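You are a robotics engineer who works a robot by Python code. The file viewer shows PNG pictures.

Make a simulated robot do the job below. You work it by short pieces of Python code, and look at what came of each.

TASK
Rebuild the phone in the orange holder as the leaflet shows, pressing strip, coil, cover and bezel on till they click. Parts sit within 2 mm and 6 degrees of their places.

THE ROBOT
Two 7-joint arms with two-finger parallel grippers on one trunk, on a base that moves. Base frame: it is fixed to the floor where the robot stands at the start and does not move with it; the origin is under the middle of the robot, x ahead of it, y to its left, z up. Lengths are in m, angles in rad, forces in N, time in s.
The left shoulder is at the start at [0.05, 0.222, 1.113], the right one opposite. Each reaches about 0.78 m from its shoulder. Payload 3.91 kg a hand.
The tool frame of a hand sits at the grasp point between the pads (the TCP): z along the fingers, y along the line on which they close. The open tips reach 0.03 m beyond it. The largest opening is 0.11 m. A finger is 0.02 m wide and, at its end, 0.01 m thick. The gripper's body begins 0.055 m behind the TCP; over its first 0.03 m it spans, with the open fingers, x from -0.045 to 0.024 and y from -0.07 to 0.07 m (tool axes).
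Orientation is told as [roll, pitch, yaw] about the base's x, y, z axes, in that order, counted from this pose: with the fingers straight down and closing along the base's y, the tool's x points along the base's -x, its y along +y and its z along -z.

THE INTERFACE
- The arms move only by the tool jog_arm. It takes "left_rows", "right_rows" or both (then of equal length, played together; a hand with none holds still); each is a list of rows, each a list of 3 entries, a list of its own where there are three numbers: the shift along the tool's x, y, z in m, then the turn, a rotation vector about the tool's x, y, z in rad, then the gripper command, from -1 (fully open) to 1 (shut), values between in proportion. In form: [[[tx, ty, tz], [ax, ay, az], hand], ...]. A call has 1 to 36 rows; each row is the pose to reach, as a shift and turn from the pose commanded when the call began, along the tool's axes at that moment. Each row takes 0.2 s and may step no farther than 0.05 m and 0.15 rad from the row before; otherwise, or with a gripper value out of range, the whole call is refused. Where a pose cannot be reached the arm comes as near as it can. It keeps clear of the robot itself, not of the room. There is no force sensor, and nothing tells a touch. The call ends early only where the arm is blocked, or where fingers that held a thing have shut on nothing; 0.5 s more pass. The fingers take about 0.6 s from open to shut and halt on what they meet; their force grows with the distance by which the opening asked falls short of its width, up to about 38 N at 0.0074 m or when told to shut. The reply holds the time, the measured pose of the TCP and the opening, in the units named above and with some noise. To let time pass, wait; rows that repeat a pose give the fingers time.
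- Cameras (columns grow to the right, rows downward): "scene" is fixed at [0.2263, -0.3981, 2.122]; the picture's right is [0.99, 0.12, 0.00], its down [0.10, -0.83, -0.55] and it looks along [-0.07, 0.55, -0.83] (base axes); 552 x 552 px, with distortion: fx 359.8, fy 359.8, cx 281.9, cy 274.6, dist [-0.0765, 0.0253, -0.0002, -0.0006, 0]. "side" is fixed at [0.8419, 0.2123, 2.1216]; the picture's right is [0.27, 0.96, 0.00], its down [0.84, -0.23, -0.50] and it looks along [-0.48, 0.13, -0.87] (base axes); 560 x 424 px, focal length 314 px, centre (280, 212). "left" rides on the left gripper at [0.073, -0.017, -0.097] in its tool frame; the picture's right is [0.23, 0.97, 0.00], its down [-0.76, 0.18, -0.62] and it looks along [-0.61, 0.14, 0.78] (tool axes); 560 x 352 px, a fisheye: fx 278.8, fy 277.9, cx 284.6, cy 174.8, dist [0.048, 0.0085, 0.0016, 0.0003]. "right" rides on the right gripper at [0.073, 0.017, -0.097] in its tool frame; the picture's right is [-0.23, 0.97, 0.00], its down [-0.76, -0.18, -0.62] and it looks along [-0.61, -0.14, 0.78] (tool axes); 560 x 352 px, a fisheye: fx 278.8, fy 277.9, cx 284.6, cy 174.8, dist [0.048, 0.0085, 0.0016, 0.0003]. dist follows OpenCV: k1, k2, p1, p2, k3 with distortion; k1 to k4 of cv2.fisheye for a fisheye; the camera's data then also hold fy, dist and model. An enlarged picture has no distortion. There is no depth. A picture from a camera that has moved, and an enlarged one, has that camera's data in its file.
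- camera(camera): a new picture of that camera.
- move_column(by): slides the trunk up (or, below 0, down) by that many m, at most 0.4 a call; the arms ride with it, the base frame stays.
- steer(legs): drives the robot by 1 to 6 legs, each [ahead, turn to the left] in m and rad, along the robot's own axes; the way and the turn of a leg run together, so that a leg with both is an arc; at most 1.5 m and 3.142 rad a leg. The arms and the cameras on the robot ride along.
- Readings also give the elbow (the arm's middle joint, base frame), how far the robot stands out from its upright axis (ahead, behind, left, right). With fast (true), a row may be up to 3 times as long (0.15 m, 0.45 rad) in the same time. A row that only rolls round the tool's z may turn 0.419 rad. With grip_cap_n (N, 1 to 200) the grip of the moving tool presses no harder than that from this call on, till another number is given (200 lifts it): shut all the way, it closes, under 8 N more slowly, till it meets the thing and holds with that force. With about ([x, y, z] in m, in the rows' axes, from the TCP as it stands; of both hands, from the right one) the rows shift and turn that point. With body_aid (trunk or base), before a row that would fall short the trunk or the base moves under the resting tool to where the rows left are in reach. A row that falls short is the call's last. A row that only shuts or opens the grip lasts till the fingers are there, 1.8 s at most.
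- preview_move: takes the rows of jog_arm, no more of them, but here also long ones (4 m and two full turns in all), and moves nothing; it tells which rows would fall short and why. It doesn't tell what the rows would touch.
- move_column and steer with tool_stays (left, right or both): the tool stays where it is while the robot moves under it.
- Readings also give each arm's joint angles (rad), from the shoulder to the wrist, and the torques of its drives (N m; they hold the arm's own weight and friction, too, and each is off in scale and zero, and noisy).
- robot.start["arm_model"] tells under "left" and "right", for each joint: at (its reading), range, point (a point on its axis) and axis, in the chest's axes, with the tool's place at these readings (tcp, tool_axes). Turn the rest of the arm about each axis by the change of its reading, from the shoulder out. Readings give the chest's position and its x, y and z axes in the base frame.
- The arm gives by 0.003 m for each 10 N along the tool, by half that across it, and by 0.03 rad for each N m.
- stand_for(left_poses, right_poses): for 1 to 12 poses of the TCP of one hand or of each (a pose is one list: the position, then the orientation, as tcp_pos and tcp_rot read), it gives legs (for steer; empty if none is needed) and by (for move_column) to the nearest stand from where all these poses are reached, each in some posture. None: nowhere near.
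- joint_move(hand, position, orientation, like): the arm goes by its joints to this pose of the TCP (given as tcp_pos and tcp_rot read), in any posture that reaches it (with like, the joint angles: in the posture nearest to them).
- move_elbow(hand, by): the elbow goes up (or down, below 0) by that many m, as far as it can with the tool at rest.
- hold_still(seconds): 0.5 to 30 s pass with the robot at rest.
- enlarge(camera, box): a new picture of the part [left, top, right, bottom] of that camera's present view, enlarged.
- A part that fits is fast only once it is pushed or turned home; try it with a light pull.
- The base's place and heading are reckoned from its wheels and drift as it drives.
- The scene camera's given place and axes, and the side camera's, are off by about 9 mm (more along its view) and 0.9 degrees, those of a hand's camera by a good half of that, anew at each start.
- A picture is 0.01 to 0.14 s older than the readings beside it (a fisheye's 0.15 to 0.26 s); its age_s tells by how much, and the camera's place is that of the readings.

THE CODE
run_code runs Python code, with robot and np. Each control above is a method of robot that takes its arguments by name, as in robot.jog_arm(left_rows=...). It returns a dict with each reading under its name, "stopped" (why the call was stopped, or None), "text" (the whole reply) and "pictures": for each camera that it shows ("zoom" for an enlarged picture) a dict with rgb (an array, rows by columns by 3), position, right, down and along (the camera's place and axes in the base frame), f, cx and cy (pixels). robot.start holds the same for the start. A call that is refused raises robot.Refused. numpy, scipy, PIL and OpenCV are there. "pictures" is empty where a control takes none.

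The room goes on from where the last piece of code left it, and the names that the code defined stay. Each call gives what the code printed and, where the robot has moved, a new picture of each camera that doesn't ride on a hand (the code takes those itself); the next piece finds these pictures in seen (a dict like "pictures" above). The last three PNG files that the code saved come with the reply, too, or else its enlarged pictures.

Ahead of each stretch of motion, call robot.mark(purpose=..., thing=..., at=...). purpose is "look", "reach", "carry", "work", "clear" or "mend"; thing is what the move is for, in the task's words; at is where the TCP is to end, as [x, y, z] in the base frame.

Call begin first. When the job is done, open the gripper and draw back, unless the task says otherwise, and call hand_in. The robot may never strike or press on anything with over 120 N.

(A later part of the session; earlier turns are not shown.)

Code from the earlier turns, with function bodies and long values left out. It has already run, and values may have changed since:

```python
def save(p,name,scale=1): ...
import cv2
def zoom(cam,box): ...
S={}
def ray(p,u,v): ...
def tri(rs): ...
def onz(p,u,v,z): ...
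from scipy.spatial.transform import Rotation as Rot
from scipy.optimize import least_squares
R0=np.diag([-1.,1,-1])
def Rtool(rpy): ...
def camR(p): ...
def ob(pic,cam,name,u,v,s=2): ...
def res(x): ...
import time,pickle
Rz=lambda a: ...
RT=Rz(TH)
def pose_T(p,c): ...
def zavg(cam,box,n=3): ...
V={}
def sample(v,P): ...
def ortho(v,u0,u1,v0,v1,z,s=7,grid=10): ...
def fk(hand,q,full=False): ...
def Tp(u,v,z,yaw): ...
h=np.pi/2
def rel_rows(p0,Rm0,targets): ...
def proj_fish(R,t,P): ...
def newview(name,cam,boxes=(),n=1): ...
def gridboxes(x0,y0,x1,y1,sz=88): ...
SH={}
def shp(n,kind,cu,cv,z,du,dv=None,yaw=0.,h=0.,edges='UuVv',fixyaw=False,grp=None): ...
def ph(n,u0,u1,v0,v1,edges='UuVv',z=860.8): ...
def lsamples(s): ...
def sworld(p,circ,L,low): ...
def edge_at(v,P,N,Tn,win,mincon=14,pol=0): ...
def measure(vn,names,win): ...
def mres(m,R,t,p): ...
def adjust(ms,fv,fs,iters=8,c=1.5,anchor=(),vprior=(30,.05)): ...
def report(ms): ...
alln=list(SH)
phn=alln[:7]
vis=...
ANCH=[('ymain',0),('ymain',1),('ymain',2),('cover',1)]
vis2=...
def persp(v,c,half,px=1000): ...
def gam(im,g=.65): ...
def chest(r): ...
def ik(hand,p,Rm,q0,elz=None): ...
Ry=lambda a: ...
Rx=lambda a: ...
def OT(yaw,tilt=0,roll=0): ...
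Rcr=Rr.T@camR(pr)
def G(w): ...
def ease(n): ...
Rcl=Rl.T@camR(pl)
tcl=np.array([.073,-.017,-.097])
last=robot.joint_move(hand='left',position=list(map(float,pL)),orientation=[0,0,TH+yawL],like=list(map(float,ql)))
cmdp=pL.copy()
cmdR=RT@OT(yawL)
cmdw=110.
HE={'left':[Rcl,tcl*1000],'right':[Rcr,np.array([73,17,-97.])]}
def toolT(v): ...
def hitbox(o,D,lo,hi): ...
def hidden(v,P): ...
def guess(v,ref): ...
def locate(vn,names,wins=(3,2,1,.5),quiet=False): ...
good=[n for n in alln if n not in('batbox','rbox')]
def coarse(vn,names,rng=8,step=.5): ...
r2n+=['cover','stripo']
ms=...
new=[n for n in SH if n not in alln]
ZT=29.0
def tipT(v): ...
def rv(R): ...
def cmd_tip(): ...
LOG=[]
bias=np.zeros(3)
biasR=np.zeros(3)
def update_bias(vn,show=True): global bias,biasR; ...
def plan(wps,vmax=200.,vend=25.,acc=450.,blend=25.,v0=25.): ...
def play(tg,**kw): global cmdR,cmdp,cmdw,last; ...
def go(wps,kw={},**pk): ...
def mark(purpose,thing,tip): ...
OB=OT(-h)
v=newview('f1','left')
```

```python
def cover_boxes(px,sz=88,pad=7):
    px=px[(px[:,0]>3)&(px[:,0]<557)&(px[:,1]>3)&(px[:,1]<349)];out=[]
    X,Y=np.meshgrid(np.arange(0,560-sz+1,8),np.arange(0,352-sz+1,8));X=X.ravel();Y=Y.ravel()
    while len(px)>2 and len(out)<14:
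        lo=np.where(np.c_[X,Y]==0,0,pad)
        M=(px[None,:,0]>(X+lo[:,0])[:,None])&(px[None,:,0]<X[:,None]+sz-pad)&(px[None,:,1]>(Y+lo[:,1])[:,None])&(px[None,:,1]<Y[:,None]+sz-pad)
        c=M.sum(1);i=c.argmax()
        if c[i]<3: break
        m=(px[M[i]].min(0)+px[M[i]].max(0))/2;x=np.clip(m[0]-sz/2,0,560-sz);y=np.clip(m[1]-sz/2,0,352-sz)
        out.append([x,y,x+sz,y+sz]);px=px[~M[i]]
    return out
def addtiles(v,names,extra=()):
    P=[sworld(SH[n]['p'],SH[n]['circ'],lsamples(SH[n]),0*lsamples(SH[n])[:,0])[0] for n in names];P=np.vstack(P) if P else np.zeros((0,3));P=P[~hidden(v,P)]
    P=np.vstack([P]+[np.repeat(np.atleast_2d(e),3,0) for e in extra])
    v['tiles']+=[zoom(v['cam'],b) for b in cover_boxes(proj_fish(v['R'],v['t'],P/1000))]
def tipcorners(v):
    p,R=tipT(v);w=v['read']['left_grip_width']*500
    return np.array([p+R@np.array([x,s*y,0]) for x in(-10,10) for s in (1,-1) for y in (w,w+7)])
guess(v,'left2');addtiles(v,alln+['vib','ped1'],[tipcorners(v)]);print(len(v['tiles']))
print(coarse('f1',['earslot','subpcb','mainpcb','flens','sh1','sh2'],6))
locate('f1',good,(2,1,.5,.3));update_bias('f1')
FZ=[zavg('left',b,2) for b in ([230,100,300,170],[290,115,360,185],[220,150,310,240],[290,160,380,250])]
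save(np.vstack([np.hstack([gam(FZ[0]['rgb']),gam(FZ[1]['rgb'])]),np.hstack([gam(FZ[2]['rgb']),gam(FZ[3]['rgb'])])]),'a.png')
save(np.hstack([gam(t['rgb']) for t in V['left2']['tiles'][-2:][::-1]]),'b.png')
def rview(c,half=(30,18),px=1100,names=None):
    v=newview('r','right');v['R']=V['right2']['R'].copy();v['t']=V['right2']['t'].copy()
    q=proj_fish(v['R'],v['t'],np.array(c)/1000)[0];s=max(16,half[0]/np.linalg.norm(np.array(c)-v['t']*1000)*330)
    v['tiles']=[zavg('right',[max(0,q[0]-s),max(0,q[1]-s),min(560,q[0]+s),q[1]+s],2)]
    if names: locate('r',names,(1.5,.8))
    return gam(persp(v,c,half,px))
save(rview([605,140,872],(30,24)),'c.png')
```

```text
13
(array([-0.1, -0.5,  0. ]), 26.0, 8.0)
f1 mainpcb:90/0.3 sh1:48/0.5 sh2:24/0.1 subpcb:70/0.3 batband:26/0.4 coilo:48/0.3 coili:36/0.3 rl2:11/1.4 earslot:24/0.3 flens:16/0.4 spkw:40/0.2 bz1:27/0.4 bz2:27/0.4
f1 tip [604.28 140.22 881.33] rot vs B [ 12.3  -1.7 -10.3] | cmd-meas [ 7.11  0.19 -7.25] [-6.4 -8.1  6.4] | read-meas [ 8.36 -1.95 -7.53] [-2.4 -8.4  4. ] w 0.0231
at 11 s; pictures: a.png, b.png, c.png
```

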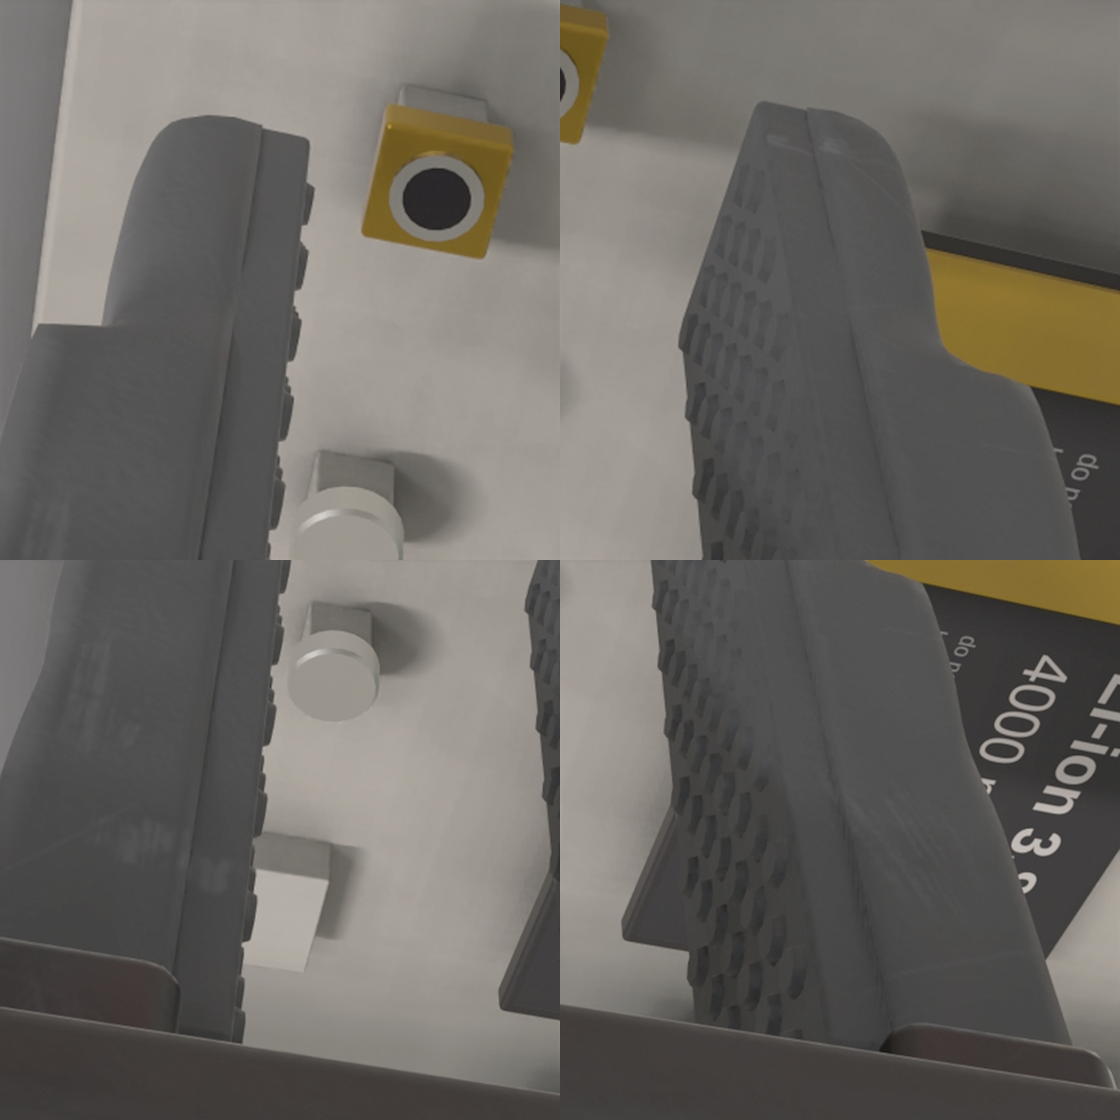

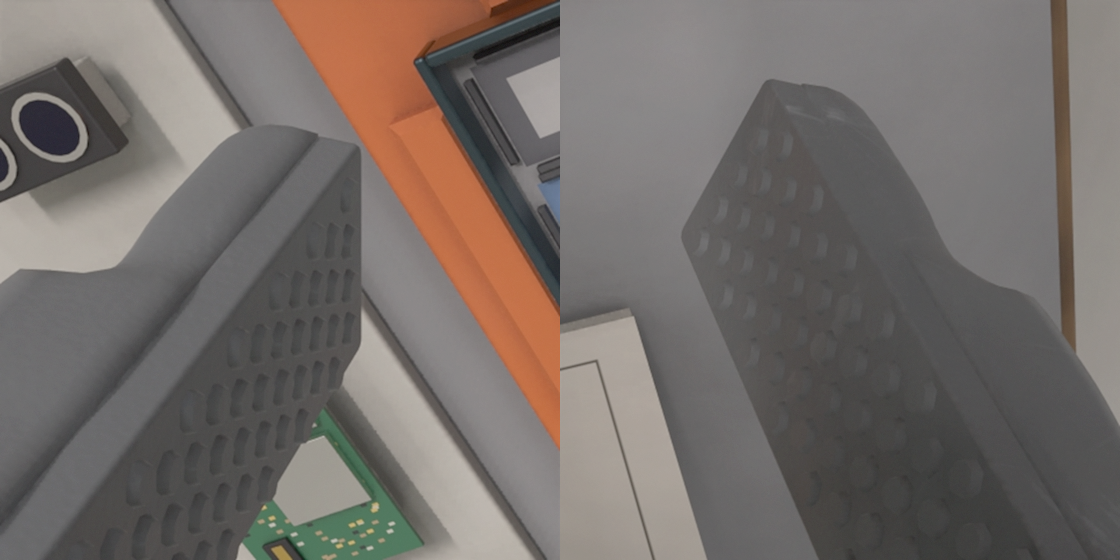

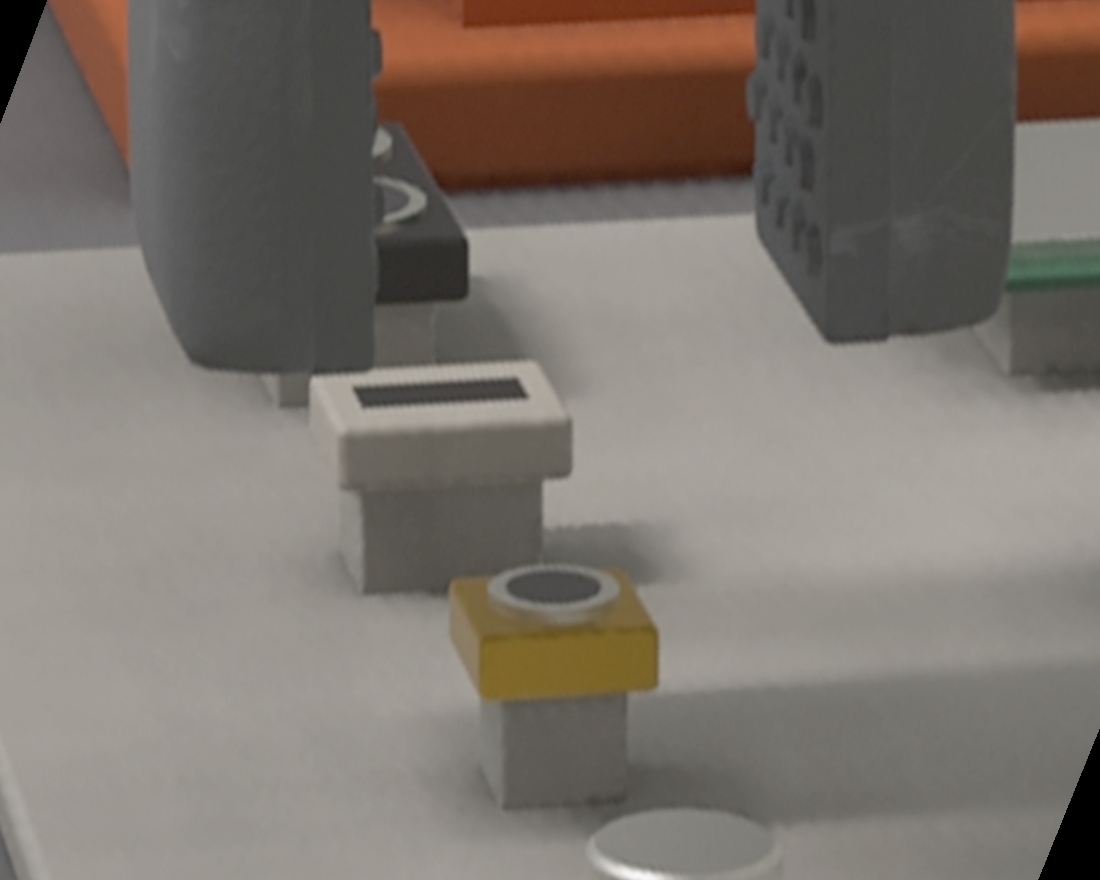

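```python
vis['f1']=alln
V['r']['tiles']+=[zoom('right',b) for b in gridboxes(440,90,550,175,55)+gridboxes(305,70,400,160,90)];V['rf1']=V['r'];vis['rf1']=['subpcb','earslot','batband','batbox','cover','stripo','mainpcb','sh2']
for win in (.6,.4):
    ms=sum([measure(k,vis[k],win) for k in vis],[]);adjust(ms,list(vis),alln,anchor=ANCH,c=1.)
report([m for m in ms if m['v'] in('f1','rf1')]);print(V['rf1']['t'],V['right2']['t'])
vis2['f1']=['earbox','fbox','vib','spkbox','bezbox','coilbox','mcon','scon','usb','ped2'];vis2['rf1']=['earbox','fbox','vib']
ms2=sum([measure(k,vis2[k],.4) for k in vis2],[]);adjust(ms2,[],new,c=1.)
RHO=.4
def fedges(s,kinds):
    o=[]
    for k in kinds:
        if k==1: o+=[(k,s,t) for t in np.linspace(-8,8,25)]
        if k in(2,5): o+=[(k,s,t) for t in np.linspace(.9,2.3,6)]
        if k in(3,4): o+=[(k,s,t) for t in np.linspace(-42,-1,60)]
    return o
def fpt(e,w,a,dl,rho):
    k,s,t=e;y=s*(w/2+dl+rho);a=a-rho;z=ZT-rho
    return {1:([t,y,z],[1,0,0],[0,-s,1]),2:([a,s*(w/2+dl+t),z],[0,1,0],[1,0,1]),5:([-a,s*(w/2+dl+t),z],[0,1,0],[-1,0,1]),3:([-a,y,ZT+t],[0,0,1],[-1,-s,0]),4:([a,y,ZT+t],[0,0,1],[1,-s,0])}[k]
sets=[('L',V['left2']['tiles'][-2:],110.,fedges(1,[1,2,3])+fedges(-1,[1,2])),('L',[S['l_f1'],S['l_f2']],110.,fedges(1,[1,2,3])+fedges(-1,[1,2])),
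      ('L',FZ,23.1,fedges(1,[1,2])+fedges(-1,[2,4])),('R',V['rf1']['tiles'][:1],23.1,fedges(1,[1,5])+fedges(-1,[5])+[(3,-1,t) for t in np.linspace(-14,-1,20)])]
def campose(x,c):
    Rc=Rot.from_rotvec(x[3:6]/1000).as_matrix()@Rcl;tc=tcl*1000+x[:3]
    if c=='L': return Rc,tc
    R=V['f1']['R']@Rc.T;t=V['f1']['t']*1000-R@tc
    return R.T@V['rf1']['R'],R.T@(V['rf1']['t']*1000-t)
x=np.array([0,0,0,0,0,0,9.7,.2])
for win in (1.5,1,.5,.3):
    fm=[]
    for j,(c,tiles,w,es) in enumerate(sets):
        Rc,tc=campose(x,c);vv=dict(R=Rc,t=tc/1000,tiles=tiles)
        for e in es:
            P,Tn,N=[np.array(a,float) for a in fpt(e,w,x[6],x[7],RHO)];n=np.cross(P-tc,Tn);n/=np.linalg.norm(n);sg=np.sign(n@N);n*=sg
            m=edge_at(vv,P+n*RHO,n,Tn,win,mincon=8)
            if m: fm.append((c,w,e,sg,m[0],j))
    def fr(x):
        cp={c:campose(x,c) for c in 'LR'};r=[]
        for c,w,e,sg,d,j in fm:
            Rc,tc=cp[c];P,Tn,N=fpt(e,w,x[6],x[7],RHO);n=np.cross(Rc@d,Tn);n*=sg/np.linalg.norm(n);r.append((n@(tc-P)-RHO)/.03)
        return np.r_[r,x[:3]/4,x[3:6]/8]
    so=least_squares(fr,x,loss='cauchy',f_scale=max(1,win*4));x=so.x;print(x,len(fm))
print(np.sqrt(np.diag(np.linalg.inv(so.jac.T@so.jac))))
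import collections
dd=collections.defaultdict(list)
for m,r in zip(fm,fr(x)): dd[(m[5],m[2][0],m[2][1])].append(r*.03)
for k,r in dd.items(): print(k,len(r),np.median(r).round(3),np.median(abs(r-np.median(r))).round(3))
xhe=x.copy()
```

```text
f1 mainpcb:90/0.1 sh1:48/0.1 sh2:24/0.0 subpcb:73/0.1 batband:26/0.1 batbox:47/0.2 coilo:48/0.1 coili:36/0.0 rl2:12/0.2 rbox:23/0.1 earslot:24/0.1 flens:16/0.2 spkw:40/0.1 bz1:27/0.2 bz2:27/0.2
rf1 subpcb:45/0.3 earslot:14/0.3 batbox:39/0.2 cover:59/0.1 stripo:22/0.1 mainpcb:42/0.4 sh2:12/0.1
[ 0.5241 -0.2817  1.0192] [ 0.5249 -0.2825  1.0192]
[-2.8951 -0.3281  2.5018  2.7032  2.8933 -3.5723  9.3836 -0.535 ] 313
[-1.8954 -1.4921  2.9889 -4.1816 -4.3223 -4.5296  9.5292 -0.4829] 309
[-1.92   -1.3957  2.9582 -3.6481 -4.04   -4.1379  9.525  -0.499 ] 303
[-1.936  -1.3572  2.9336 -3.3887 -3.8503 -3.9775  9.5244 -0.5083] 287
[0.0681 0.0672 0.0557 0.3937 0.6162 0.2418 0.008  0.0106]
(0, 1, 1) 25 -0.001 0.025
(0, 2, 1) 6 -0.004 0.002
(0, 3, 1) 58 0.0 0.003
(0, 1, -1) 19 -0.042 0.117
(0, 2, -1) 6 0.02 0.017
(1, 1, 1) 25 -0.0 0.028
(1, 2, 1) 6 0.01 0.003
(1, 3, 1) 50 -0.0 0.007
(1, 1, -1) 7 -0.166 0.072
(1, 2, -1) 6 0.004 0.002
(2, 2, 1) 4 -0.035 0.012
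(2, 2, -1) 6 -0.012 0.003
(2, 4, -1) 52 0.03 0.133
(3, 1, 1) 13 0.005 0.079
(3, 5, 1) 4 0.014 0.015
at 11 s; pictures: 193_zoom.png, 194_zoom.png, 195_zoom.png
```

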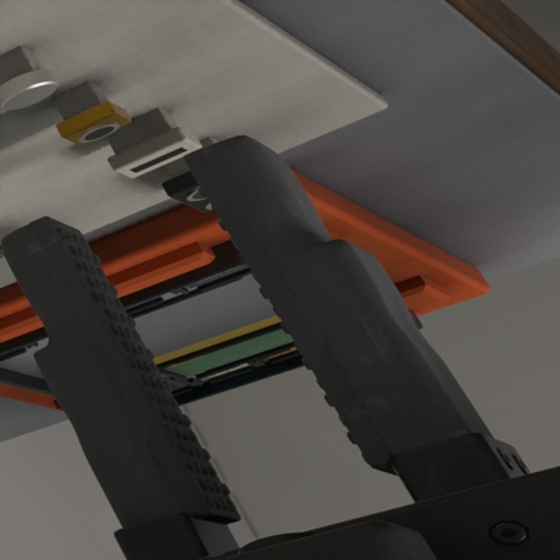

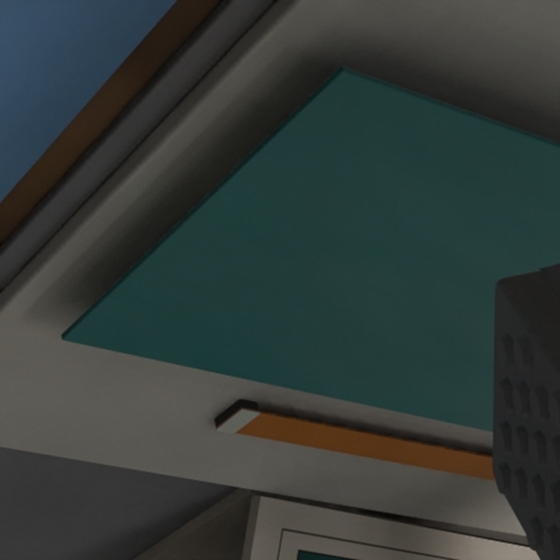

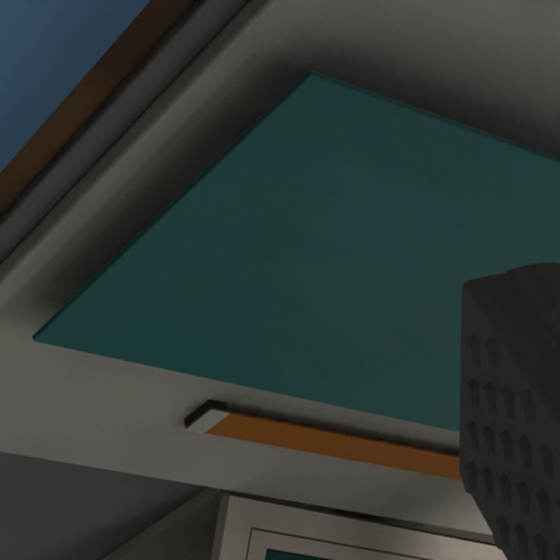

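```python
def pray(v,c,half,px,X,Y):
    c=np.array(c,float);a=c-v['t']*1000;a/=np.linalg.norm(a);r=np.cross(a,[0,0,1.]);r/=np.linalg.norm(r);d=np.cross(a,r);s=px/2/half[0]
    q=(c+(X-px/2)/s*r+(Y-half[1]*s)/s*d-v['t']*1000)@v['R'];return q/np.linalg.norm(q)
def tray(t,u,w): q=np.array([(u-t['cx'])/t['f'],(w-t['cy'])/t['f'],1]);return q/np.linalg.norm(q)
t1,t2=V['left2']['tiles'][-1],V['left2']['tiles'][-2]
mc=[('L',23.1,1,-1,tray(FZ[0],310,138)),('L',23.1,1,1,tray(FZ[1],197,101)),('L',23.1,-1,1,tray(FZ[1],118,344)),('L',110,1,-1,tray(t1,361,147)),('L',110,-1,-1,tray(t1,361,347)),('L',110,1,1,tray(t2,207,78)),('L',110,-1,1,tray(t2,120,237))]
mc+=[('R',23.1,sx,sy,pray(V['right2'],[605,140,872],(30,24),1100,*uv)) for sx,sy,uv in[(-1,-1,(373,369)),(-1,1,(826,343)),(1,1,(756,238))]]
def fr0(x):
    r=[]
    for c,w,sx,sy,d in mc:
        Rc,tc=campose(x,c);r+=list(np.cross(np.array([sx*x[6],sy*(w/2+x[7]),ZT])-tc,Rc@d)/.12)
    return np.r_[r,x[:3]/4,x[3:6]/8]
x=least_squares(fr0,np.array([0,0,0,0,0,0,9.7,.5])).x;print(x,(fr0(x)*.12).round(2))
for win in (.4,.3,.25):
    fm=[]
    for j,(c,tiles,w,es) in enumerate(sets):
        Rc,tc=campose(x,c);vv=dict(R=Rc,t=tc/1000,tiles=tiles)
        for e in es:
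            if e[0]==4 and e[2]<-2.5: continue
            if e[0]==3 and c=='R': continue
            P,Tn,N=[np.array(a,float) for a in fpt(e,w,x[6],x[7],RHO)];n=np.cross(P-tc,Tn);n/=np.linalg.norm(n);sg=np.sign(n@N);n*=sg
            m=edge_at(vv,P+n*RHO,n,Tn,win,mincon=8)
            if m: fm.append((c,w,e,sg,m[0],j))
    so=least_squares(lambda x:np.r_[fr(x),fr0(x)[:-6]],x,loss='cauchy',f_scale=2);x=so.x;print(x,len(fm))
print(np.sqrt(np.diag(np.linalg.inv(so.jac.T@so.jac))))
dd=collections.defaultdict(list)
for m,r in zip(fm,fr(x)): dd[(m[5],m[2][0],m[2][1])].append(r*.03)
for k,r in dd.items(): print(k,len(r),np.median(r).round(3),np.median(abs(r-np.median(r))).round(3))
xhe=x.copy();HE['left']=list(campose(xhe,'L'));PA,PD=xhe[6],xhe[7]
def ppx(v,c,half,px,P):
    c=np.array(c,float);o=v['t']*1000;a=c-o;D=np.linalg.norm(a);a/=D;r=np.cross(a,[0,0,1.]);r/=np.linalg.norm(r);d=np.cross(a,r);s=px/2/half[0]
    q=np.atleast_2d(P)-o;q=q*(D/(q@a))[:,None];return np.c_[q@r*s+px/2,q@d*s+half[1]*s]
def padlines(lv):
    p,R=tipT(lv);w=lv['read']['left_grip_width']*500+PD
    return [np.array([p+R@np.array([x,s*w,z]) for x,z in((PA,-15),(PA,0),(-PA,0),(-PA,-15))]) for s in(1,-1)]
def outline(n,low=0,dz=0):
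    s=SH[n]
    if s['circ']: a=np.linspace(0,2*np.pi,49);L=np.c_[.5*np.cos(a),.5*np.sin(a),0*a,0*a]
    else: L=np.array([[.5,.5,0,0],[.5,-.5,0,0],[-.5,-.5,0,0],[-.5,.5,0,0],[.5,.5,0,0]])
    return sworld(s['p'],s['circ'],L,np.full(len(L),low))[0]+[0,0,dz]
def show(v,c,half,px=1000,lines=(),g=.65):
    if np.isscalar(half): half=(half,half)
    im=np.ascontiguousarray(gam(persp(v,c,half,px),g))
    for i,L in enumerate(lines): cv2.polylines(im,[np.round(ppx(v,c,half,px,L)*16).astype(np.int32)],False,[(255,0,0),(255,0,0),(0,255,255),(255,0,255),(0,255,0)][min(i,4)],1,cv2.LINE_AA,4)
    return im
save(show(V['rf1'],[605,140,876],(25,18),1100,padlines(V['f1'])+[outline('fbox'),outline('fbox',1)]),'a.png')
save(show(V['f1'],tipT(V['f1'])[0],(22,18),1100,padlines(V['f1'])+[outline('fbox'),outline('fbox',1)]),'b.png')
for k in ('left1','left2','f1'):
    R,t=toolT(V[k]);rd=V[k]['read'];print(k,t,RT.T@rd['left_tcp_pos']*1000-t,rv(RT.T@Rtool(rd['left_tcp_rot'])@R.T))
update_bias('f1')
for n in ('fbox','flens','earbox','earslot','rbox','vib'): print(n,SH[n]['p'].round(3))
```

```text
[-1.4722 -1.612  -2.8981  3.6181 15.5871 -0.9151  9.881   0.8034] [ 0.05  0.11  0.02  0.14 -0.02  0.07 -0.02 -0.67  0.15  0.09 -0.07  0.02  0.01  0.32  0.1  -0.    0.07 -0.04 -0.01  0.27 -0.16 -0.07  0.06  0.19  0.    0.06
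 -0.05 -0.02 -0.17  0.16 -0.04 -0.05 -0.09  0.05  0.23 -0.01]
[-0.2839 -1.3273 -2.3402  4.2698  4.3146 -0.2318  9.8356  0.7073] 313
[-0.2729 -1.325  -2.3345  4.2892  4.2169 -0.2352  9.8332  0.7072] 313
[-0.2715 -1.3257 -2.333   4.2831  4.2031 -0.2349  9.8332  0.7071] 313
[0.0595 0.0681 0.0561 0.3789 0.5449 0.2089 0.0065 0.0058]
(0, 1, 1) 25 -0.0 0.005
(0, 2, 1) 6 0.0 0.002
(0, 3, 1) 60 -0.001 0.005
(0, 1, -1) 25 0.002 0.003
(0, 2, -1) 6 0.012 0.003
(1, 1, 1) 25 0.003 0.004
(1, 2, 1) 6 0.016 0.002
(1, 3, 1) 52 -0.001 0.005
(1, 1, -1) 25 -0.005 0.003
(1, 2, -1) 6 0.012 0.002
(2, 1, 1) 25 0.02 0.002
(2, 2, 1) 6 -0.021 0.004
(2, 2, -1) 6 -0.011 0.002
(2, 4, -1) 3 0.067 0.008
(3, 1, 1) 25 -0.172 0.007
(3, 5, 1) 6 -0.001 0.001
(3, 5, -1) 6 0.076 0.002
left1 [ 608.5896  438.9955 1109.2598] [ 4.6949  0.0062 -4.8598] [0.0005 0.0002 0.0033]
left2 [639.9979 355.6223 988.9163] [ 6.4028 -0.4207 -2.7163] [ 0.0043 -0.0048 -0.0006]
f1 [605.9628 139.7758 908.4547] [ 6.3916 -1.7935 -5.6547] [ 0.0021 -0.0045  0.0043]
f1 tip [606.12 140.   879.46] rot vs B [  7.8  -5.5 -10.6] | cmd-meas [ 5.27  0.41 -5.37] [-1.9 -4.2  6.7] | read-meas [ 6.52 -1.73 -5.65] [ 2.1 -4.5  4.3] w 0.0231
fbox [605.106 139.501 863.081   9.65    9.704   0.002   3.565]
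flens [605.021 139.516 864.137   5.205   5.3     0.      0.   ]
earbox [605.082 175.476 863.24   13.31   10.681  -0.002   3.514]
earslot [605.053 175.404 863.487   9.955   4.      0.      0.   ]
rbox [605.015 217.256 863.418  13.89   25.881   0.      3.452]
vib [605.037 103.679 862.833   9.777   9.8     0.      3.531]
at 11 s; pictures: a.png, b.png
```

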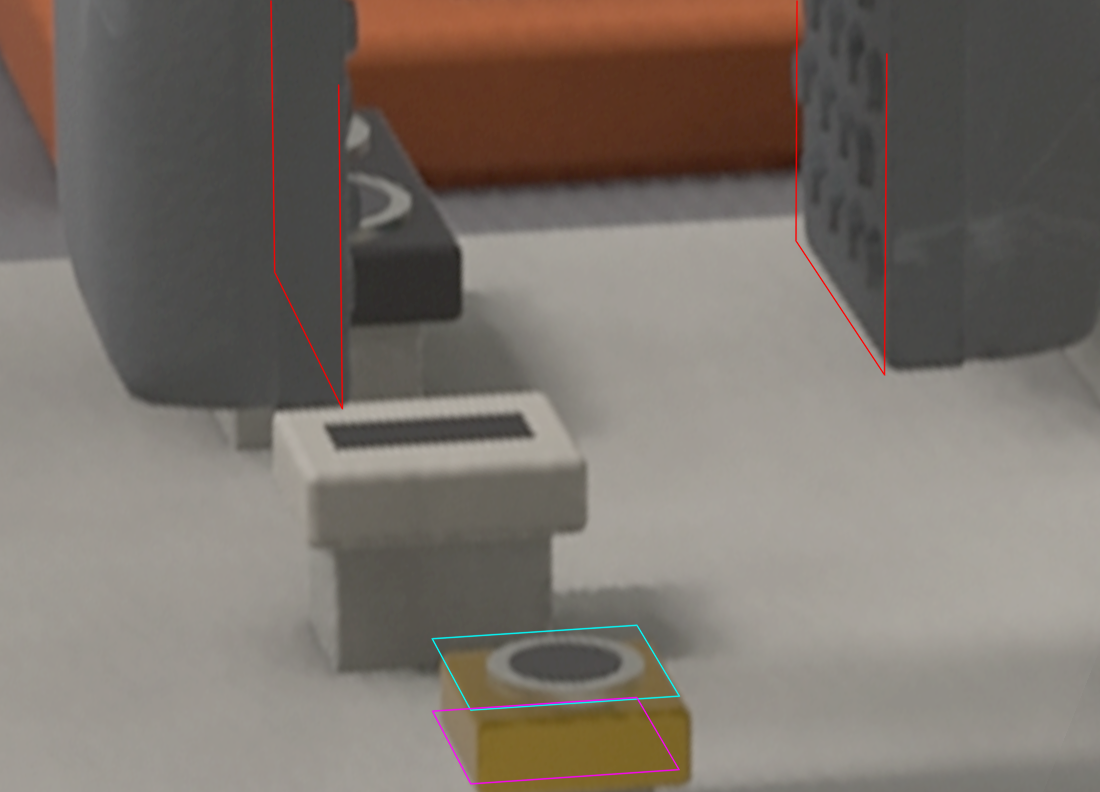

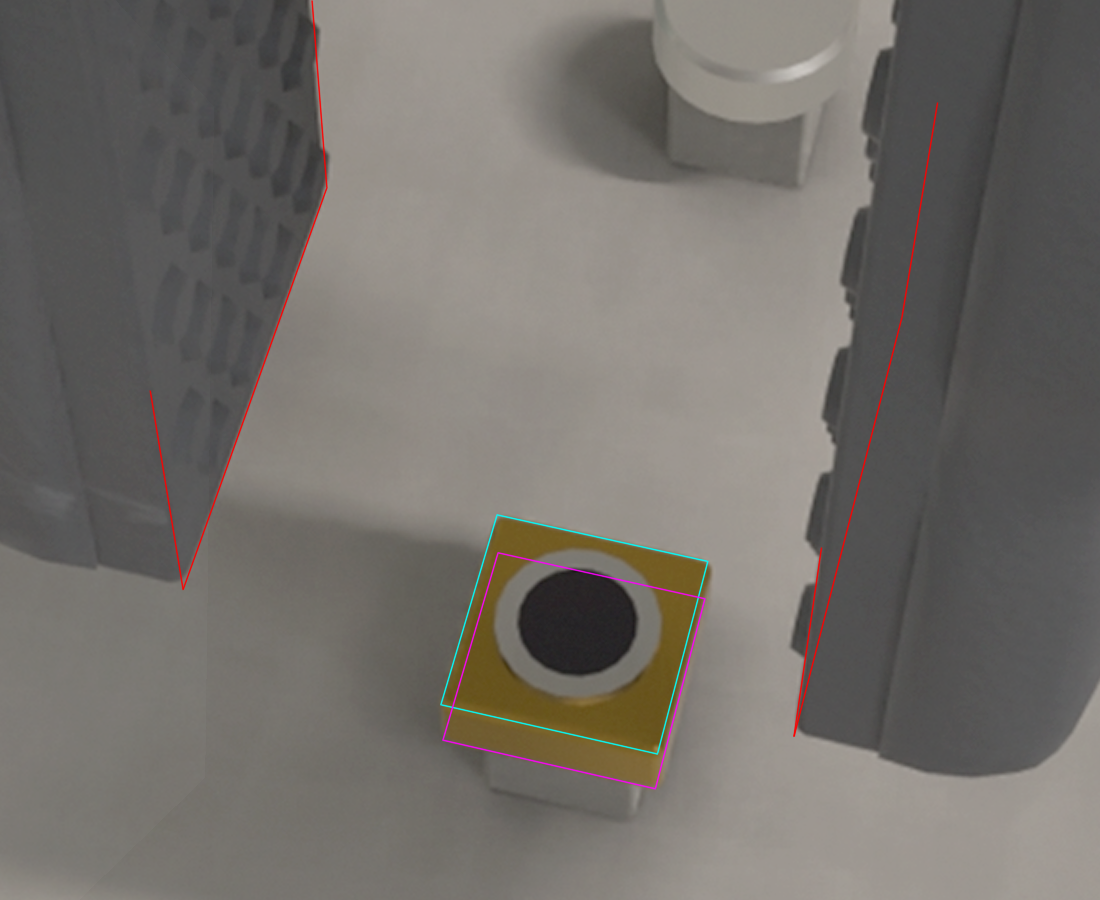

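```python
def fingerocc(lv):
    p,R=tipT(lv);w=lv['read']['left_grip_width']*500;o=[]
    for s in(1,-1):
        C=np.array([p+R@np.array([x,s*y,z]) for x in(-11,11) for y in(w-.5,w+13) for z in(1,-90)]);o.append((C.min(0),C.max(0)))
    return o
V['rf1']['occ']=fingerocc(V['f1']);V['rf1']['R']=V['right2']['R'].copy();V['rf1']['t']=V['right2']['t'].copy()
vis['rf1']=['subpcb','earslot','batband','batbox','cover','stripo','mainpcb','sh2','sh1','flens']
locate('rf1',vis['rf1']+['earbox','fbox'],(2,1.5,1,.6))
for win in (.6,.4):
    ms=sum([measure(k,vis[k],win) for k in vis],[]);adjust(ms,list(vis),alln,anchor=ANCH,c=1.)
report([m for m in ms if m['v'] in('f1','rf1','right2')]);print(V['rf1']['t'],V['right2']['t'])
ms2=sum([measure(k,vis2[k],.5) for k in vis2],[]);adjust(ms2,[],new,c=1.)
for win in (.8,.4,.25):
    fm=[]
    for j,(c,tiles,w,es) in enumerate(sets):
        Rc,tc=campose(x,c);vv=dict(R=Rc,t=tc/1000,tiles=tiles)
        for e in es:
            if e[0]==4 and e[2]<-2.5: continue
            if e[0]==3 and c=='R': continue
            P,Tn,N=[np.array(a,float) for a in fpt(e,w,x[6],x[7],RHO)];n=np.cross(P-tc,Tn);n/=np.linalg.norm(n);sg=np.sign(n@N);n*=sg
            m=edge_at(vv,P+n*RHO,n,Tn,win if c=='R' else .25,mincon=8)
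            if m: fm.append((c,w,e,sg,m[0],j))
    so=least_squares(fr,x,loss='cauchy',f_scale=win*20);x=so.x;print(x,len(fm))
dd=collections.defaultdict(list)
for m,r in zip(fm,fr(x)): dd[(m[5],m[2][0],m[2][1])].append(r*.03)
print({k:float(np.median(r).round(3)) for k,r in dd.items()})
xhe=x.copy();HE['left']=list(campose(xhe,'L'));PA,PD=xhe[6],xhe[7]
save(show(V['rf1'],[605,140,872],(25,20),1100,padlines(V['f1'])+[outline('fbox'),outline('fbox',1),outline('earslot')]),'a.png')
update_bias('f1')
for n in ('fbox','flens','earbox','earslot','rbox','vib','wall'): print(n,SH[n]['p'].round(3))
```

```text
rf1 subpcb:76/0.2 earslot:15/0.1 batband:19/0.1 batbox:42/0.3 cover:59/0.1 stripo:22/0.1 mainpcb:48/0.2 sh2:24/0.2 sh1:25/0.2 flens:16/0.3 earbox:21/0.2 fbox:32/0.3
right2 mainpcb:79/0.2 subpcb:76/0.2 sh1:35/0.2 sh2:24/0.1 rbox:52/0.2 earslot:24/0.1 batband:19/0.1 batbox:43/0.1 yband:32/0.1 cover:59/0.1 stripo:22/0.2
f1 mainpcb:90/0.1 sh1:48/0.1 sh2:24/0.0 subpcb:73/0.1 batband:25/0.1 batbox:46/0.2 coilo:48/0.2 coili:36/0.0 rl2:12/0.2 rbox:23/0.1 earslot:24/0.1 flens:16/0.1 spkw:40/0.1 bz1:27/0.2 bz2:27/0.2
rf1 subpcb:76/0.1 earslot:15/0.1 batband:19/0.0 batbox:42/0.2 cover:58/0.1 stripo:23/0.1 mainpcb:48/0.1 sh2:24/0.1 sh1:25/0.1 flens:16/0.1
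[ 0.525  -0.2824  1.0192] [ 0.525  -0.2823  1.0191]
[-0.2305 -1.803  -1.5809  1.3815  1.5625 -1.6371  9.8244  0.5287] 313
[-0.1797 -1.8771 -1.5188  0.9726  1.0186 -1.8585  9.8206  0.5212] 313
[-0.1456 -1.9231 -1.5002  0.7276  0.7405 -1.9804  9.8203  0.5229] 313
{(0, 1, 1): 0.012, (0, 2, 1): 0.0, (0, 3, 1): 0.003, (0, 1, -1): 0.007, (0, 2, -1): 0.012, (1, 1, 1): 0.015, (1, 2, 1): 0.015, (1, 3, 1): 0.001, (1, 1, -1): 0.001, (1, 2, -1): 0.013, (2, 1, 1): -0.03, (2, 2, 1): -0.021, (2, 2, -1): -0.012, (2, 4, -1): -0.183, (3, 1, 1): 0.003, (3, 5, 1): -0.125, (3, 5, -1): 0.028}
f1 tip [606.13 140.26 880.06] rot vs B [ 10.9  -1.8 -12.4] | cmd-meas [ 5.27  0.15 -5.98] [-5.  -8.   8.5] | read-meas [ 6.52 -1.99 -6.26] [-1.  -8.3  6.1] w 0.0231
fbox [605.086 139.438 863.094   9.677   9.709   0.001   3.569]
flens [605.026 139.428 864.104   5.21    5.3     0.      0.   ]
earbox [605.124 175.43  863.259  13.207  10.664  -0.001   3.556]
earslot [605.05  175.353 863.475   9.96    4.002  -0.      0.   ]
rbox [605.01  217.234 863.415  13.901  25.907   0.      3.408]
vib [605.052 103.611 862.875   9.743   9.8     0.      3.553]
wall [652.918 356.591 865.836  75.23  155.137  -0.      0.   ]
at 11 s; pictures: a.png
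```

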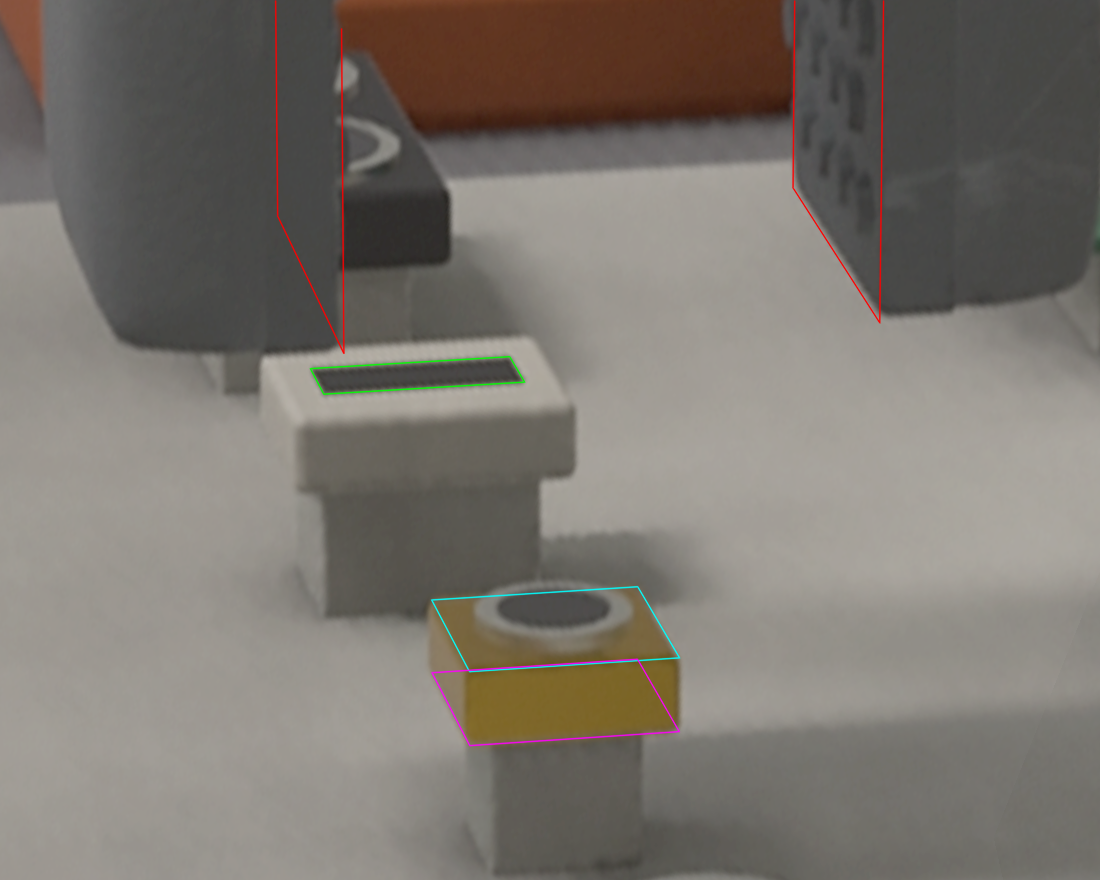

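```python
def fr2(x):
    cp={c:campose(x,c) for c in 'LR'};r=[]
    for c,w,e,sg,d,j in fm:
        Rc,tc=cp[c];P,Tn,N=fpt(e,w*(1+x[8]/1000)+(x[10] if w<100 else 0),x[6],x[7],RHO);P=np.array(P)+[0,x[9] if w>100 else 0,0]
        n=np.cross(Rc@d,Tn);n*=sg/np.linalg.norm(n);r.append((n@(tc-P)-RHO)/(.015 if c=='L' else .03)*(1 if e[0] in(1,3) else 2))
    return np.r_[r,x[:3]/4,x[3:6]/8,x[8]/6,x[9]/.2,x[10]/.1]
so=least_squares(fr2,np.r_[xhe[:8],0,0,0],loss='soft_l1',f_scale=3);x2=so.x;print(x2,np.sqrt(np.diag(np.linalg.inv(so.jac.T@so.jac))))
dd=collections.defaultdict(list)
for m,r in zip(fm,fr2(x2)): dd[(m[5],m[2][0],m[2][1])].append(r)
print({k:float(np.median(r).round(2)) for k,r in dd.items()})
xhe=x2.copy();HE['left']=list(campose(xhe,'L'));PA,PD=xhe[6],xhe[7]
for k in ('left1','left2','f1'):
    R,t=toolT(V[k]);rd=V[k]['read'];print(k,t,RT.T@rd['left_tcp_pos']*1000-t,rv(RT.T@Rtool(rd['left_tcp_rot'])@R.T))
update_bias('f1')
```

```text
[-0.626  -1.1951 -1.871   4.7883  4.7127 -0.049   9.7887  0.6363 -2.8105 -0.0343  0.0089] [0.0358 0.0394 0.0285 0.246  0.3118 0.1227 0.0029 0.0623 1.1341 0.0072 0.0983]
{(0, 1, 1): -0.16, (0, 2, 1): 0.32, (0, 3, 1): 0.05, (0, 1, -1): 0.23, (0, 2, -1): 0.96, (1, 1, 1): -0.03, (1, 2, 1): 2.31, (1, 3, 1): 0.02, (1, 1, -1): -0.15, (1, 2, -1): 1.01, (2, 1, 1): -0.47, (2, 2, 1): -2.91, (2, 2, -1): -1.91, (2, 4, -1): -0.06, (3, 1, 1): 1.26, (3, 5, 1): -1.38, (3, 5, -1): 0.59}
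left1 [ 608.343   439.058  1109.7264] [ 4.9416 -0.0562 -5.3264] [0.0005 0.0006 0.0033]
left2 [639.6924 355.7439 989.4631] [ 6.7082 -0.5422 -3.2631] [ 0.0042 -0.0041 -0.0008]
f1 [605.8914 140.0704 909.0511] [ 6.4629 -2.0881 -6.2511] [ 0.0031 -0.0042  0.0042]
f1 tip [606.06 140.27 880.05] rot vs B [  6.9  -5.8 -10.5] | cmd-meas [ 5.33  0.14 -5.97] [-1.  -3.9  6.6] | read-meas [ 6.58 -2.   -6.25] [ 3.1 -4.2  4.2] w 0.0231
at 11 s; pictures: none, as the robot has not moved
```

```python
MAT=['mainpcb','sh1','sh2','mcon','subpcb','scon','batband','coilo','coili','rl1','rl2','earslot','flens','spkw','bz1','bz2','cover','stripo','vib']
prev='f1'
def look(name,names,extra=(),co=0,quiet=False,more=()):
    global prev
    v=newview(name,'left');guess(v,prev);addtiles(v,list(names)+list(more),[tipcorners(v)]+list(extra))
    if co: print('coarse',coarse(name,names,co))
    locate(name,names,(2,1.2,.6,.3) if not co else (1.2,.6,.3),quiet);update_bias(name);prev=name;return v
def rlook(c,names,half=(25,15),lines=(),px=1000,wins=(2,1.2,.6)):
    v=newview('r','right');v['R']=V['right2']['R'].copy();v['t']=V['right2']['t'].copy();v['occ']=fingerocc(V[prev])
    P=np.vstack([outline(n) for n in names]+[np.array(c)+[[-half[0],0,0],[half[0],0,0],[0,0,half[1]],[0,0,-half[1]]]]);q=proj_fish(v['R'],v['t'],P/1000)
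    v['tiles']=[zavg('right',b,2) for b in gridboxes(*(q.min(0)-6),*(q.max(0)+6),48)]
    for w in wins:
        m=measure('r',names,w);adjust(m,['r'],[],c=max(1,w),vprior=(.3,.004))
    report(m);return show(v,c,half,px,lines)
go([([605.03,139.43,861.2],OB,22)],vmax=45,vend=12)
v=look('f2',MAT)
RN=['subpcb','earslot','batband','mainpcb','sh2','sh1','vib']
save(np.vstack([rlook([605,140,864],RN,(25,12),padlines(v)+[outline('flens')]),show(v,[605,140,863],(25,14))]),'a.png')
```

```text
rows 4 t 12.3 stopped None read-cmd [-0.4  0.7  1. ] w 0.0231 q [1.288, 0.838, -1.396, 2.183, 1.386, -1.646, -0.25] tau [8.26, 0.56, 6.25, 0.61, 0.1, 0.04, 0.16]
f2 mainpcb:96/0.2 sh1:50/0.1 sh2:35/0.1 mcon:20/0.2 subpcb:70/0.3 scon:20/0.1 batband:25/0.1 coilo:48/0.1 coili:36/0.1 rl2:17/0.3 earslot:24/0.1 flens:16/0.2 spkw:40/0.2 bz1:27/0.1 bz2:27/0.1 vib:24/0.2
f2 tip [605.34 140.03 862.53] rot vs B [-2.3 -7.2 -1.1] | cmd-meas [ 5.03 -0.46 -7.3 ] [1.3 3.3 7.6] | read-meas [ 4.76  0.36 -6.32] [ 4.3 -1.8  4.9] w 0.0231
r subpcb:76/0.1 earslot:17/0.1 batband:19/0.2 mainpcb:48/0.2 sh2:24/0.1 sh1:26/0.2 vib:24/0.1
at 12 s; pictures: scene, side, a.png
```

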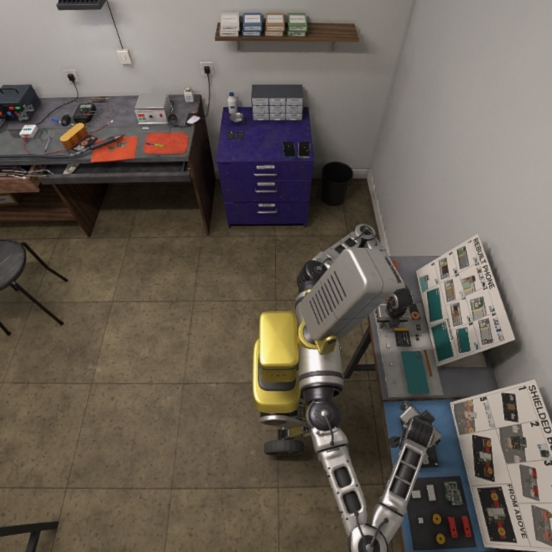

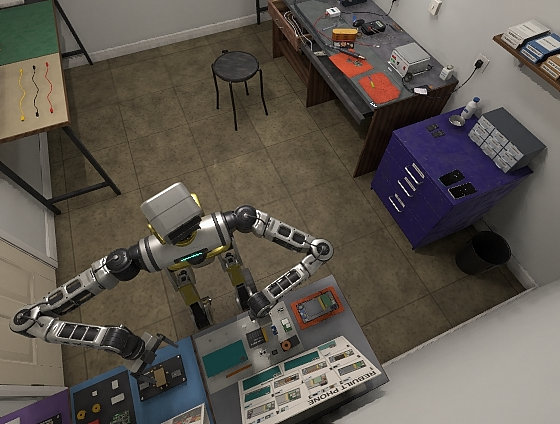

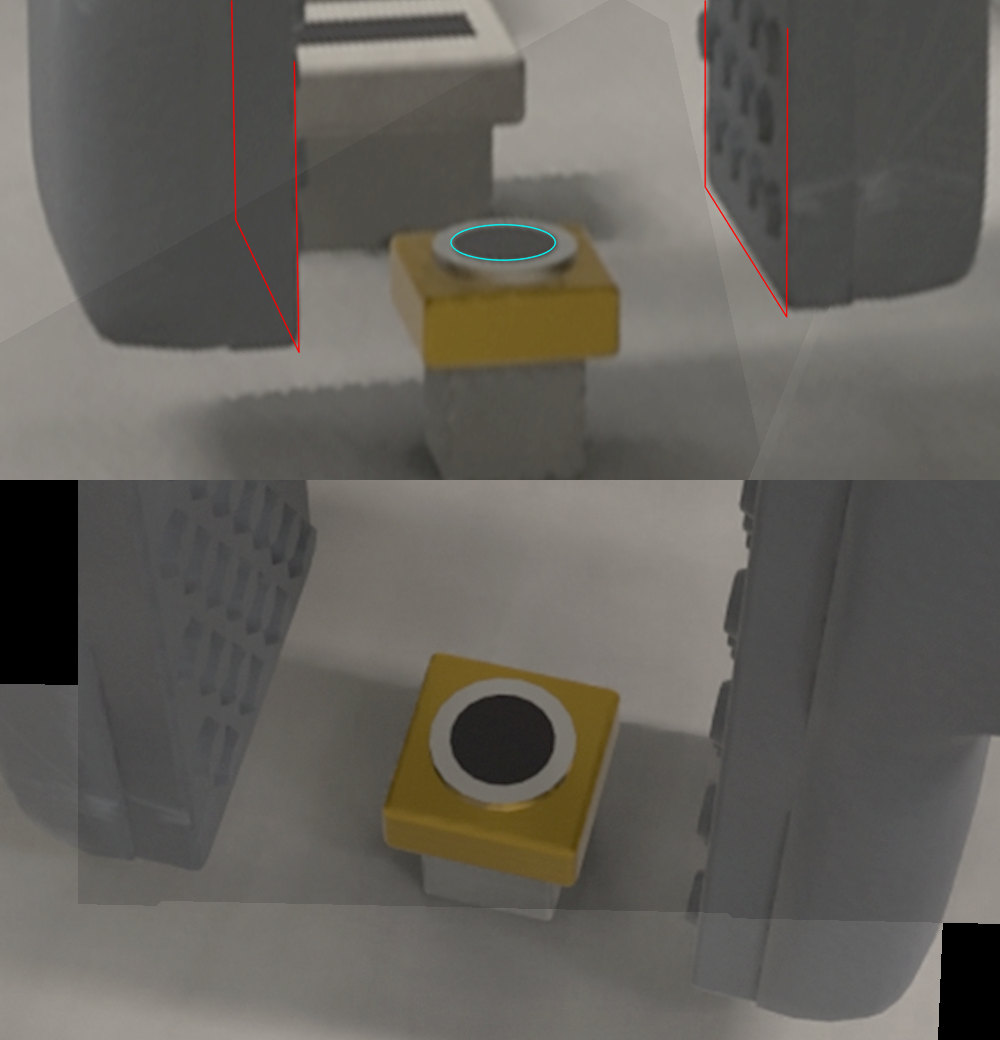

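```python
go([([605.03,139.7,861.1],OB,15)],vmax=10,vend=6,v0=6)
v=look('f3',MAT,quiet=True)
save(show(v,[605,140,863],(25,14),700),'a.png')
```

```text
rows 3 t 12.9 stopped None read-cmd [ 1.1 -0.5  0.2] w 0.015 q [1.286, 0.833, -1.398, 2.178, 1.391, -1.648, -0.25] tau [8.7, 0.38, 6.25, 0.64, 0.08, 0.01, 0.12]
f3 tip [605.15 139.15 860.88] rot vs B [-2.1  2.2 -1. ] | cmd-meas [ 4.91  0.09 -7.08] [3.3 1.  8.6] | read-meas [ 6.01 -0.39 -6.88] [3.1 0.8 3.8] w 0.015
at 13 s; pictures: scene, side, a.png
```

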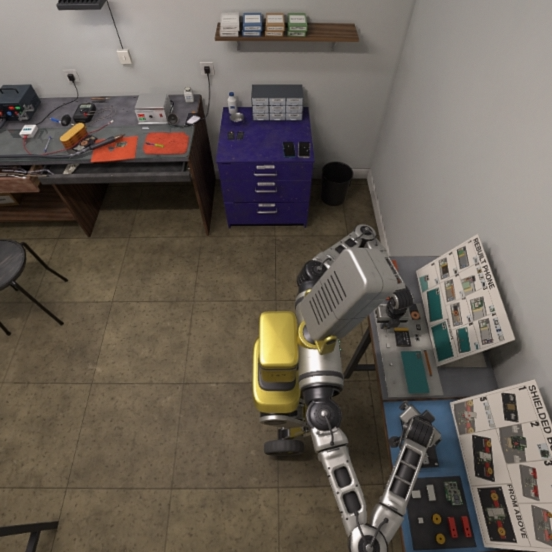

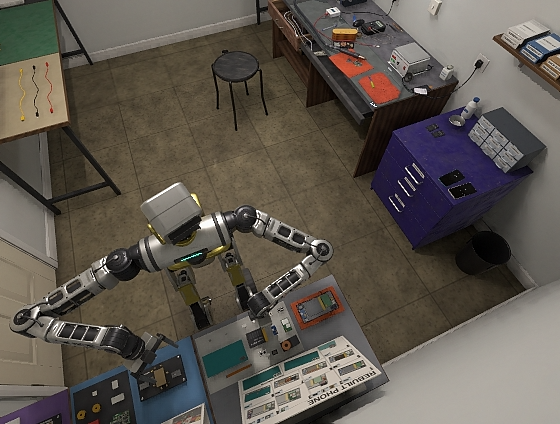

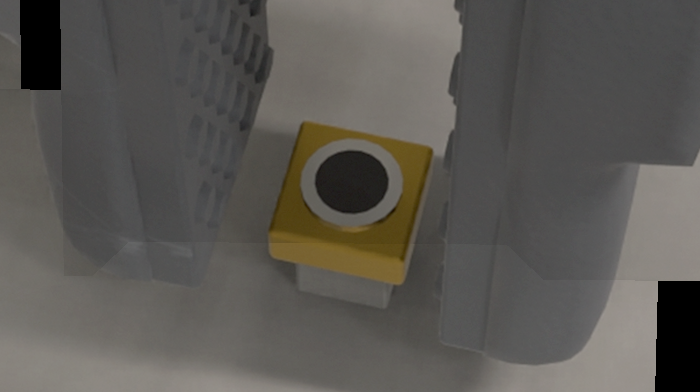

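```python
PT={}
def defpart(n,shapes,c,yaw,size):
    PT[n]=dict(shapes=shapes,c0=np.array(c,float),R0=Rz(yaw),c=np.array(c,float),R=Rz(yaw),size=np.array(size,float))
ZP=859.55
P_=lambda n:SH[n]['p']
defpart('fcam',['flens','fbox'],[*P_('flens')[:2],ZP],0,[10,10,3.6])
def pseudo(vn,n):
    p=PT[n];D=p['R0']@p['R'].T;v=V[vn];w=dict(v);w['R']=D@v['R'];w['t']=(D@(v['t']*1000-p['c'])+p['c0'])/1000
    w['occ']=[(np.array(lo)-p['c']+p['c0'],np.array(hi)-p['c']+p['c0']) for lo,hi in v.get('occ',[])];w['margin']=.3
    return w
def fitpart(n,vns,sig=(1,1,1,.03,.03,.03),wins=(1.2,.6,.3),shapes=None,quiet=False):
    p=PT[n];c1=p['c'].copy();R1=p['R'].copy();x=np.zeros(6);sig=np.array(sig)
    def setx(x): p['c']=c1+x[:3]*sig[:3];p['R']=Rot.from_rotvec(x[3:]*sig[3:]).as_matrix()@R1
    for w in wins:
        M={}
        for vn in vns: V['_']=pseudo(vn,n);M[vn]=measure('_',shapes or p['shapes'],w)
        def f(x):
            setx(x);r=[x]
            for vn in vns:
                pv=pseudo(vn,n)
                for m in M[vn]:
                    m['r']=mres(m,pv['R'],pv['t']*1000,SH[m['s']]['p']);r.append(m['r']/(.6 if SH[m['s']]['kind']=='flat' else 1.5))
            return np.concatenate(r)
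        x=least_squares(f,x,loss='cauchy',f_scale=max(1,w*4),diff_step=None).x;f(x)
    if not quiet: print(n,'fit',p['c'].round(2),'mrad',(rv(p['R'])*1000).round(1),'moved',(p['c']-c1).round(2),' '.join('%s.%s:%d/%.1f'%(vn,m['s'],len(m['r']),np.median(abs(m['r']))) for vn in vns for m in M[vn]))
def attach(n,vn):
    t,R=tipT(V[vn]);p=PT[n];p['hc']=R.T@(p['c']-t);p['hR']=R.T@p['R'];print(' in hand',p['hc'].round(2))
def follow(n,vn):
    t,R=tipT(V[vn]);p=PT[n];p['c']=t+R@p['hc'];p['R']=R@p['hR']
def poutline(n,s,low=0):
    p=PT[n];return (outline(s,low)-p['c0'])@p['R0']@p['R'].T+p['c']
def pbox(n,z=0,c=None,R=None):
    p=PT[n];c=p['c'] if c is None else np.array(c);R=p['R'] if R is None else R
    return (np.array([[.5,.5,z],[.5,-.5,z],[-.5,-.5,z],[-.5,.5,z],[.5,.5,z]])*p['size'])@R.T+c
def grip(w,cap=None):
    play([(cmdp,cmdR,w)],**({'grip_cap_n':cap} if cap else {}));time.sleep(1)
grip(0,6)
MAT.remove('flens')
v=look('f4',MAT,quiet=True,more=['flens'])
im=rlook([605,140,864],RN,(20,9),padlines(v)+[outline('flens')])
fitpart('fcam',['f4']);attach('fcam','f4')
save(np.vstack([im,show(v,[605,140,863],(20,12),1000,padlines(v)+[outline('flens'),pbox('fcam')])]),'a.png')
```

```text
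rows 1 t 13.7 stopped None read-cmd [ 1.  -0.6  0.1] w 0.0096 q [1.285, 0.833, -1.398, 2.178, 1.391, -1.648, -0.241] tau [8.32, 0.5, 6.56, 0.31, 0.17, 0.01, 0.09]
f4 tip [604.18 138.94 859.68] rot vs B [-2.3  2.5  8.3] | cmd-meas [ 5.88  0.31 -5.88] [ 3.5  0.8 -0.6] | read-meas [ 6.92 -0.26 -5.78] [ 3.3 -1.5  4.5] w 0.0096
r subpcb:76/0.1 earslot:5/0.2 batband:19/0.2 mainpcb:61/0.2 sh2:24/0.1 sh1:33/0.2 vib:27/0.1
fcam fit [604.19 139.6  860.11] mrad [-6.4 -4.7 16.7] moved [-0.83  0.17  0.56] f4.flens:14/0.1 f4.fbox:12/0.2
 in hand [ 0.66  0.02 -0.43]
at 14 s; pictures: scene, side, a.png
```

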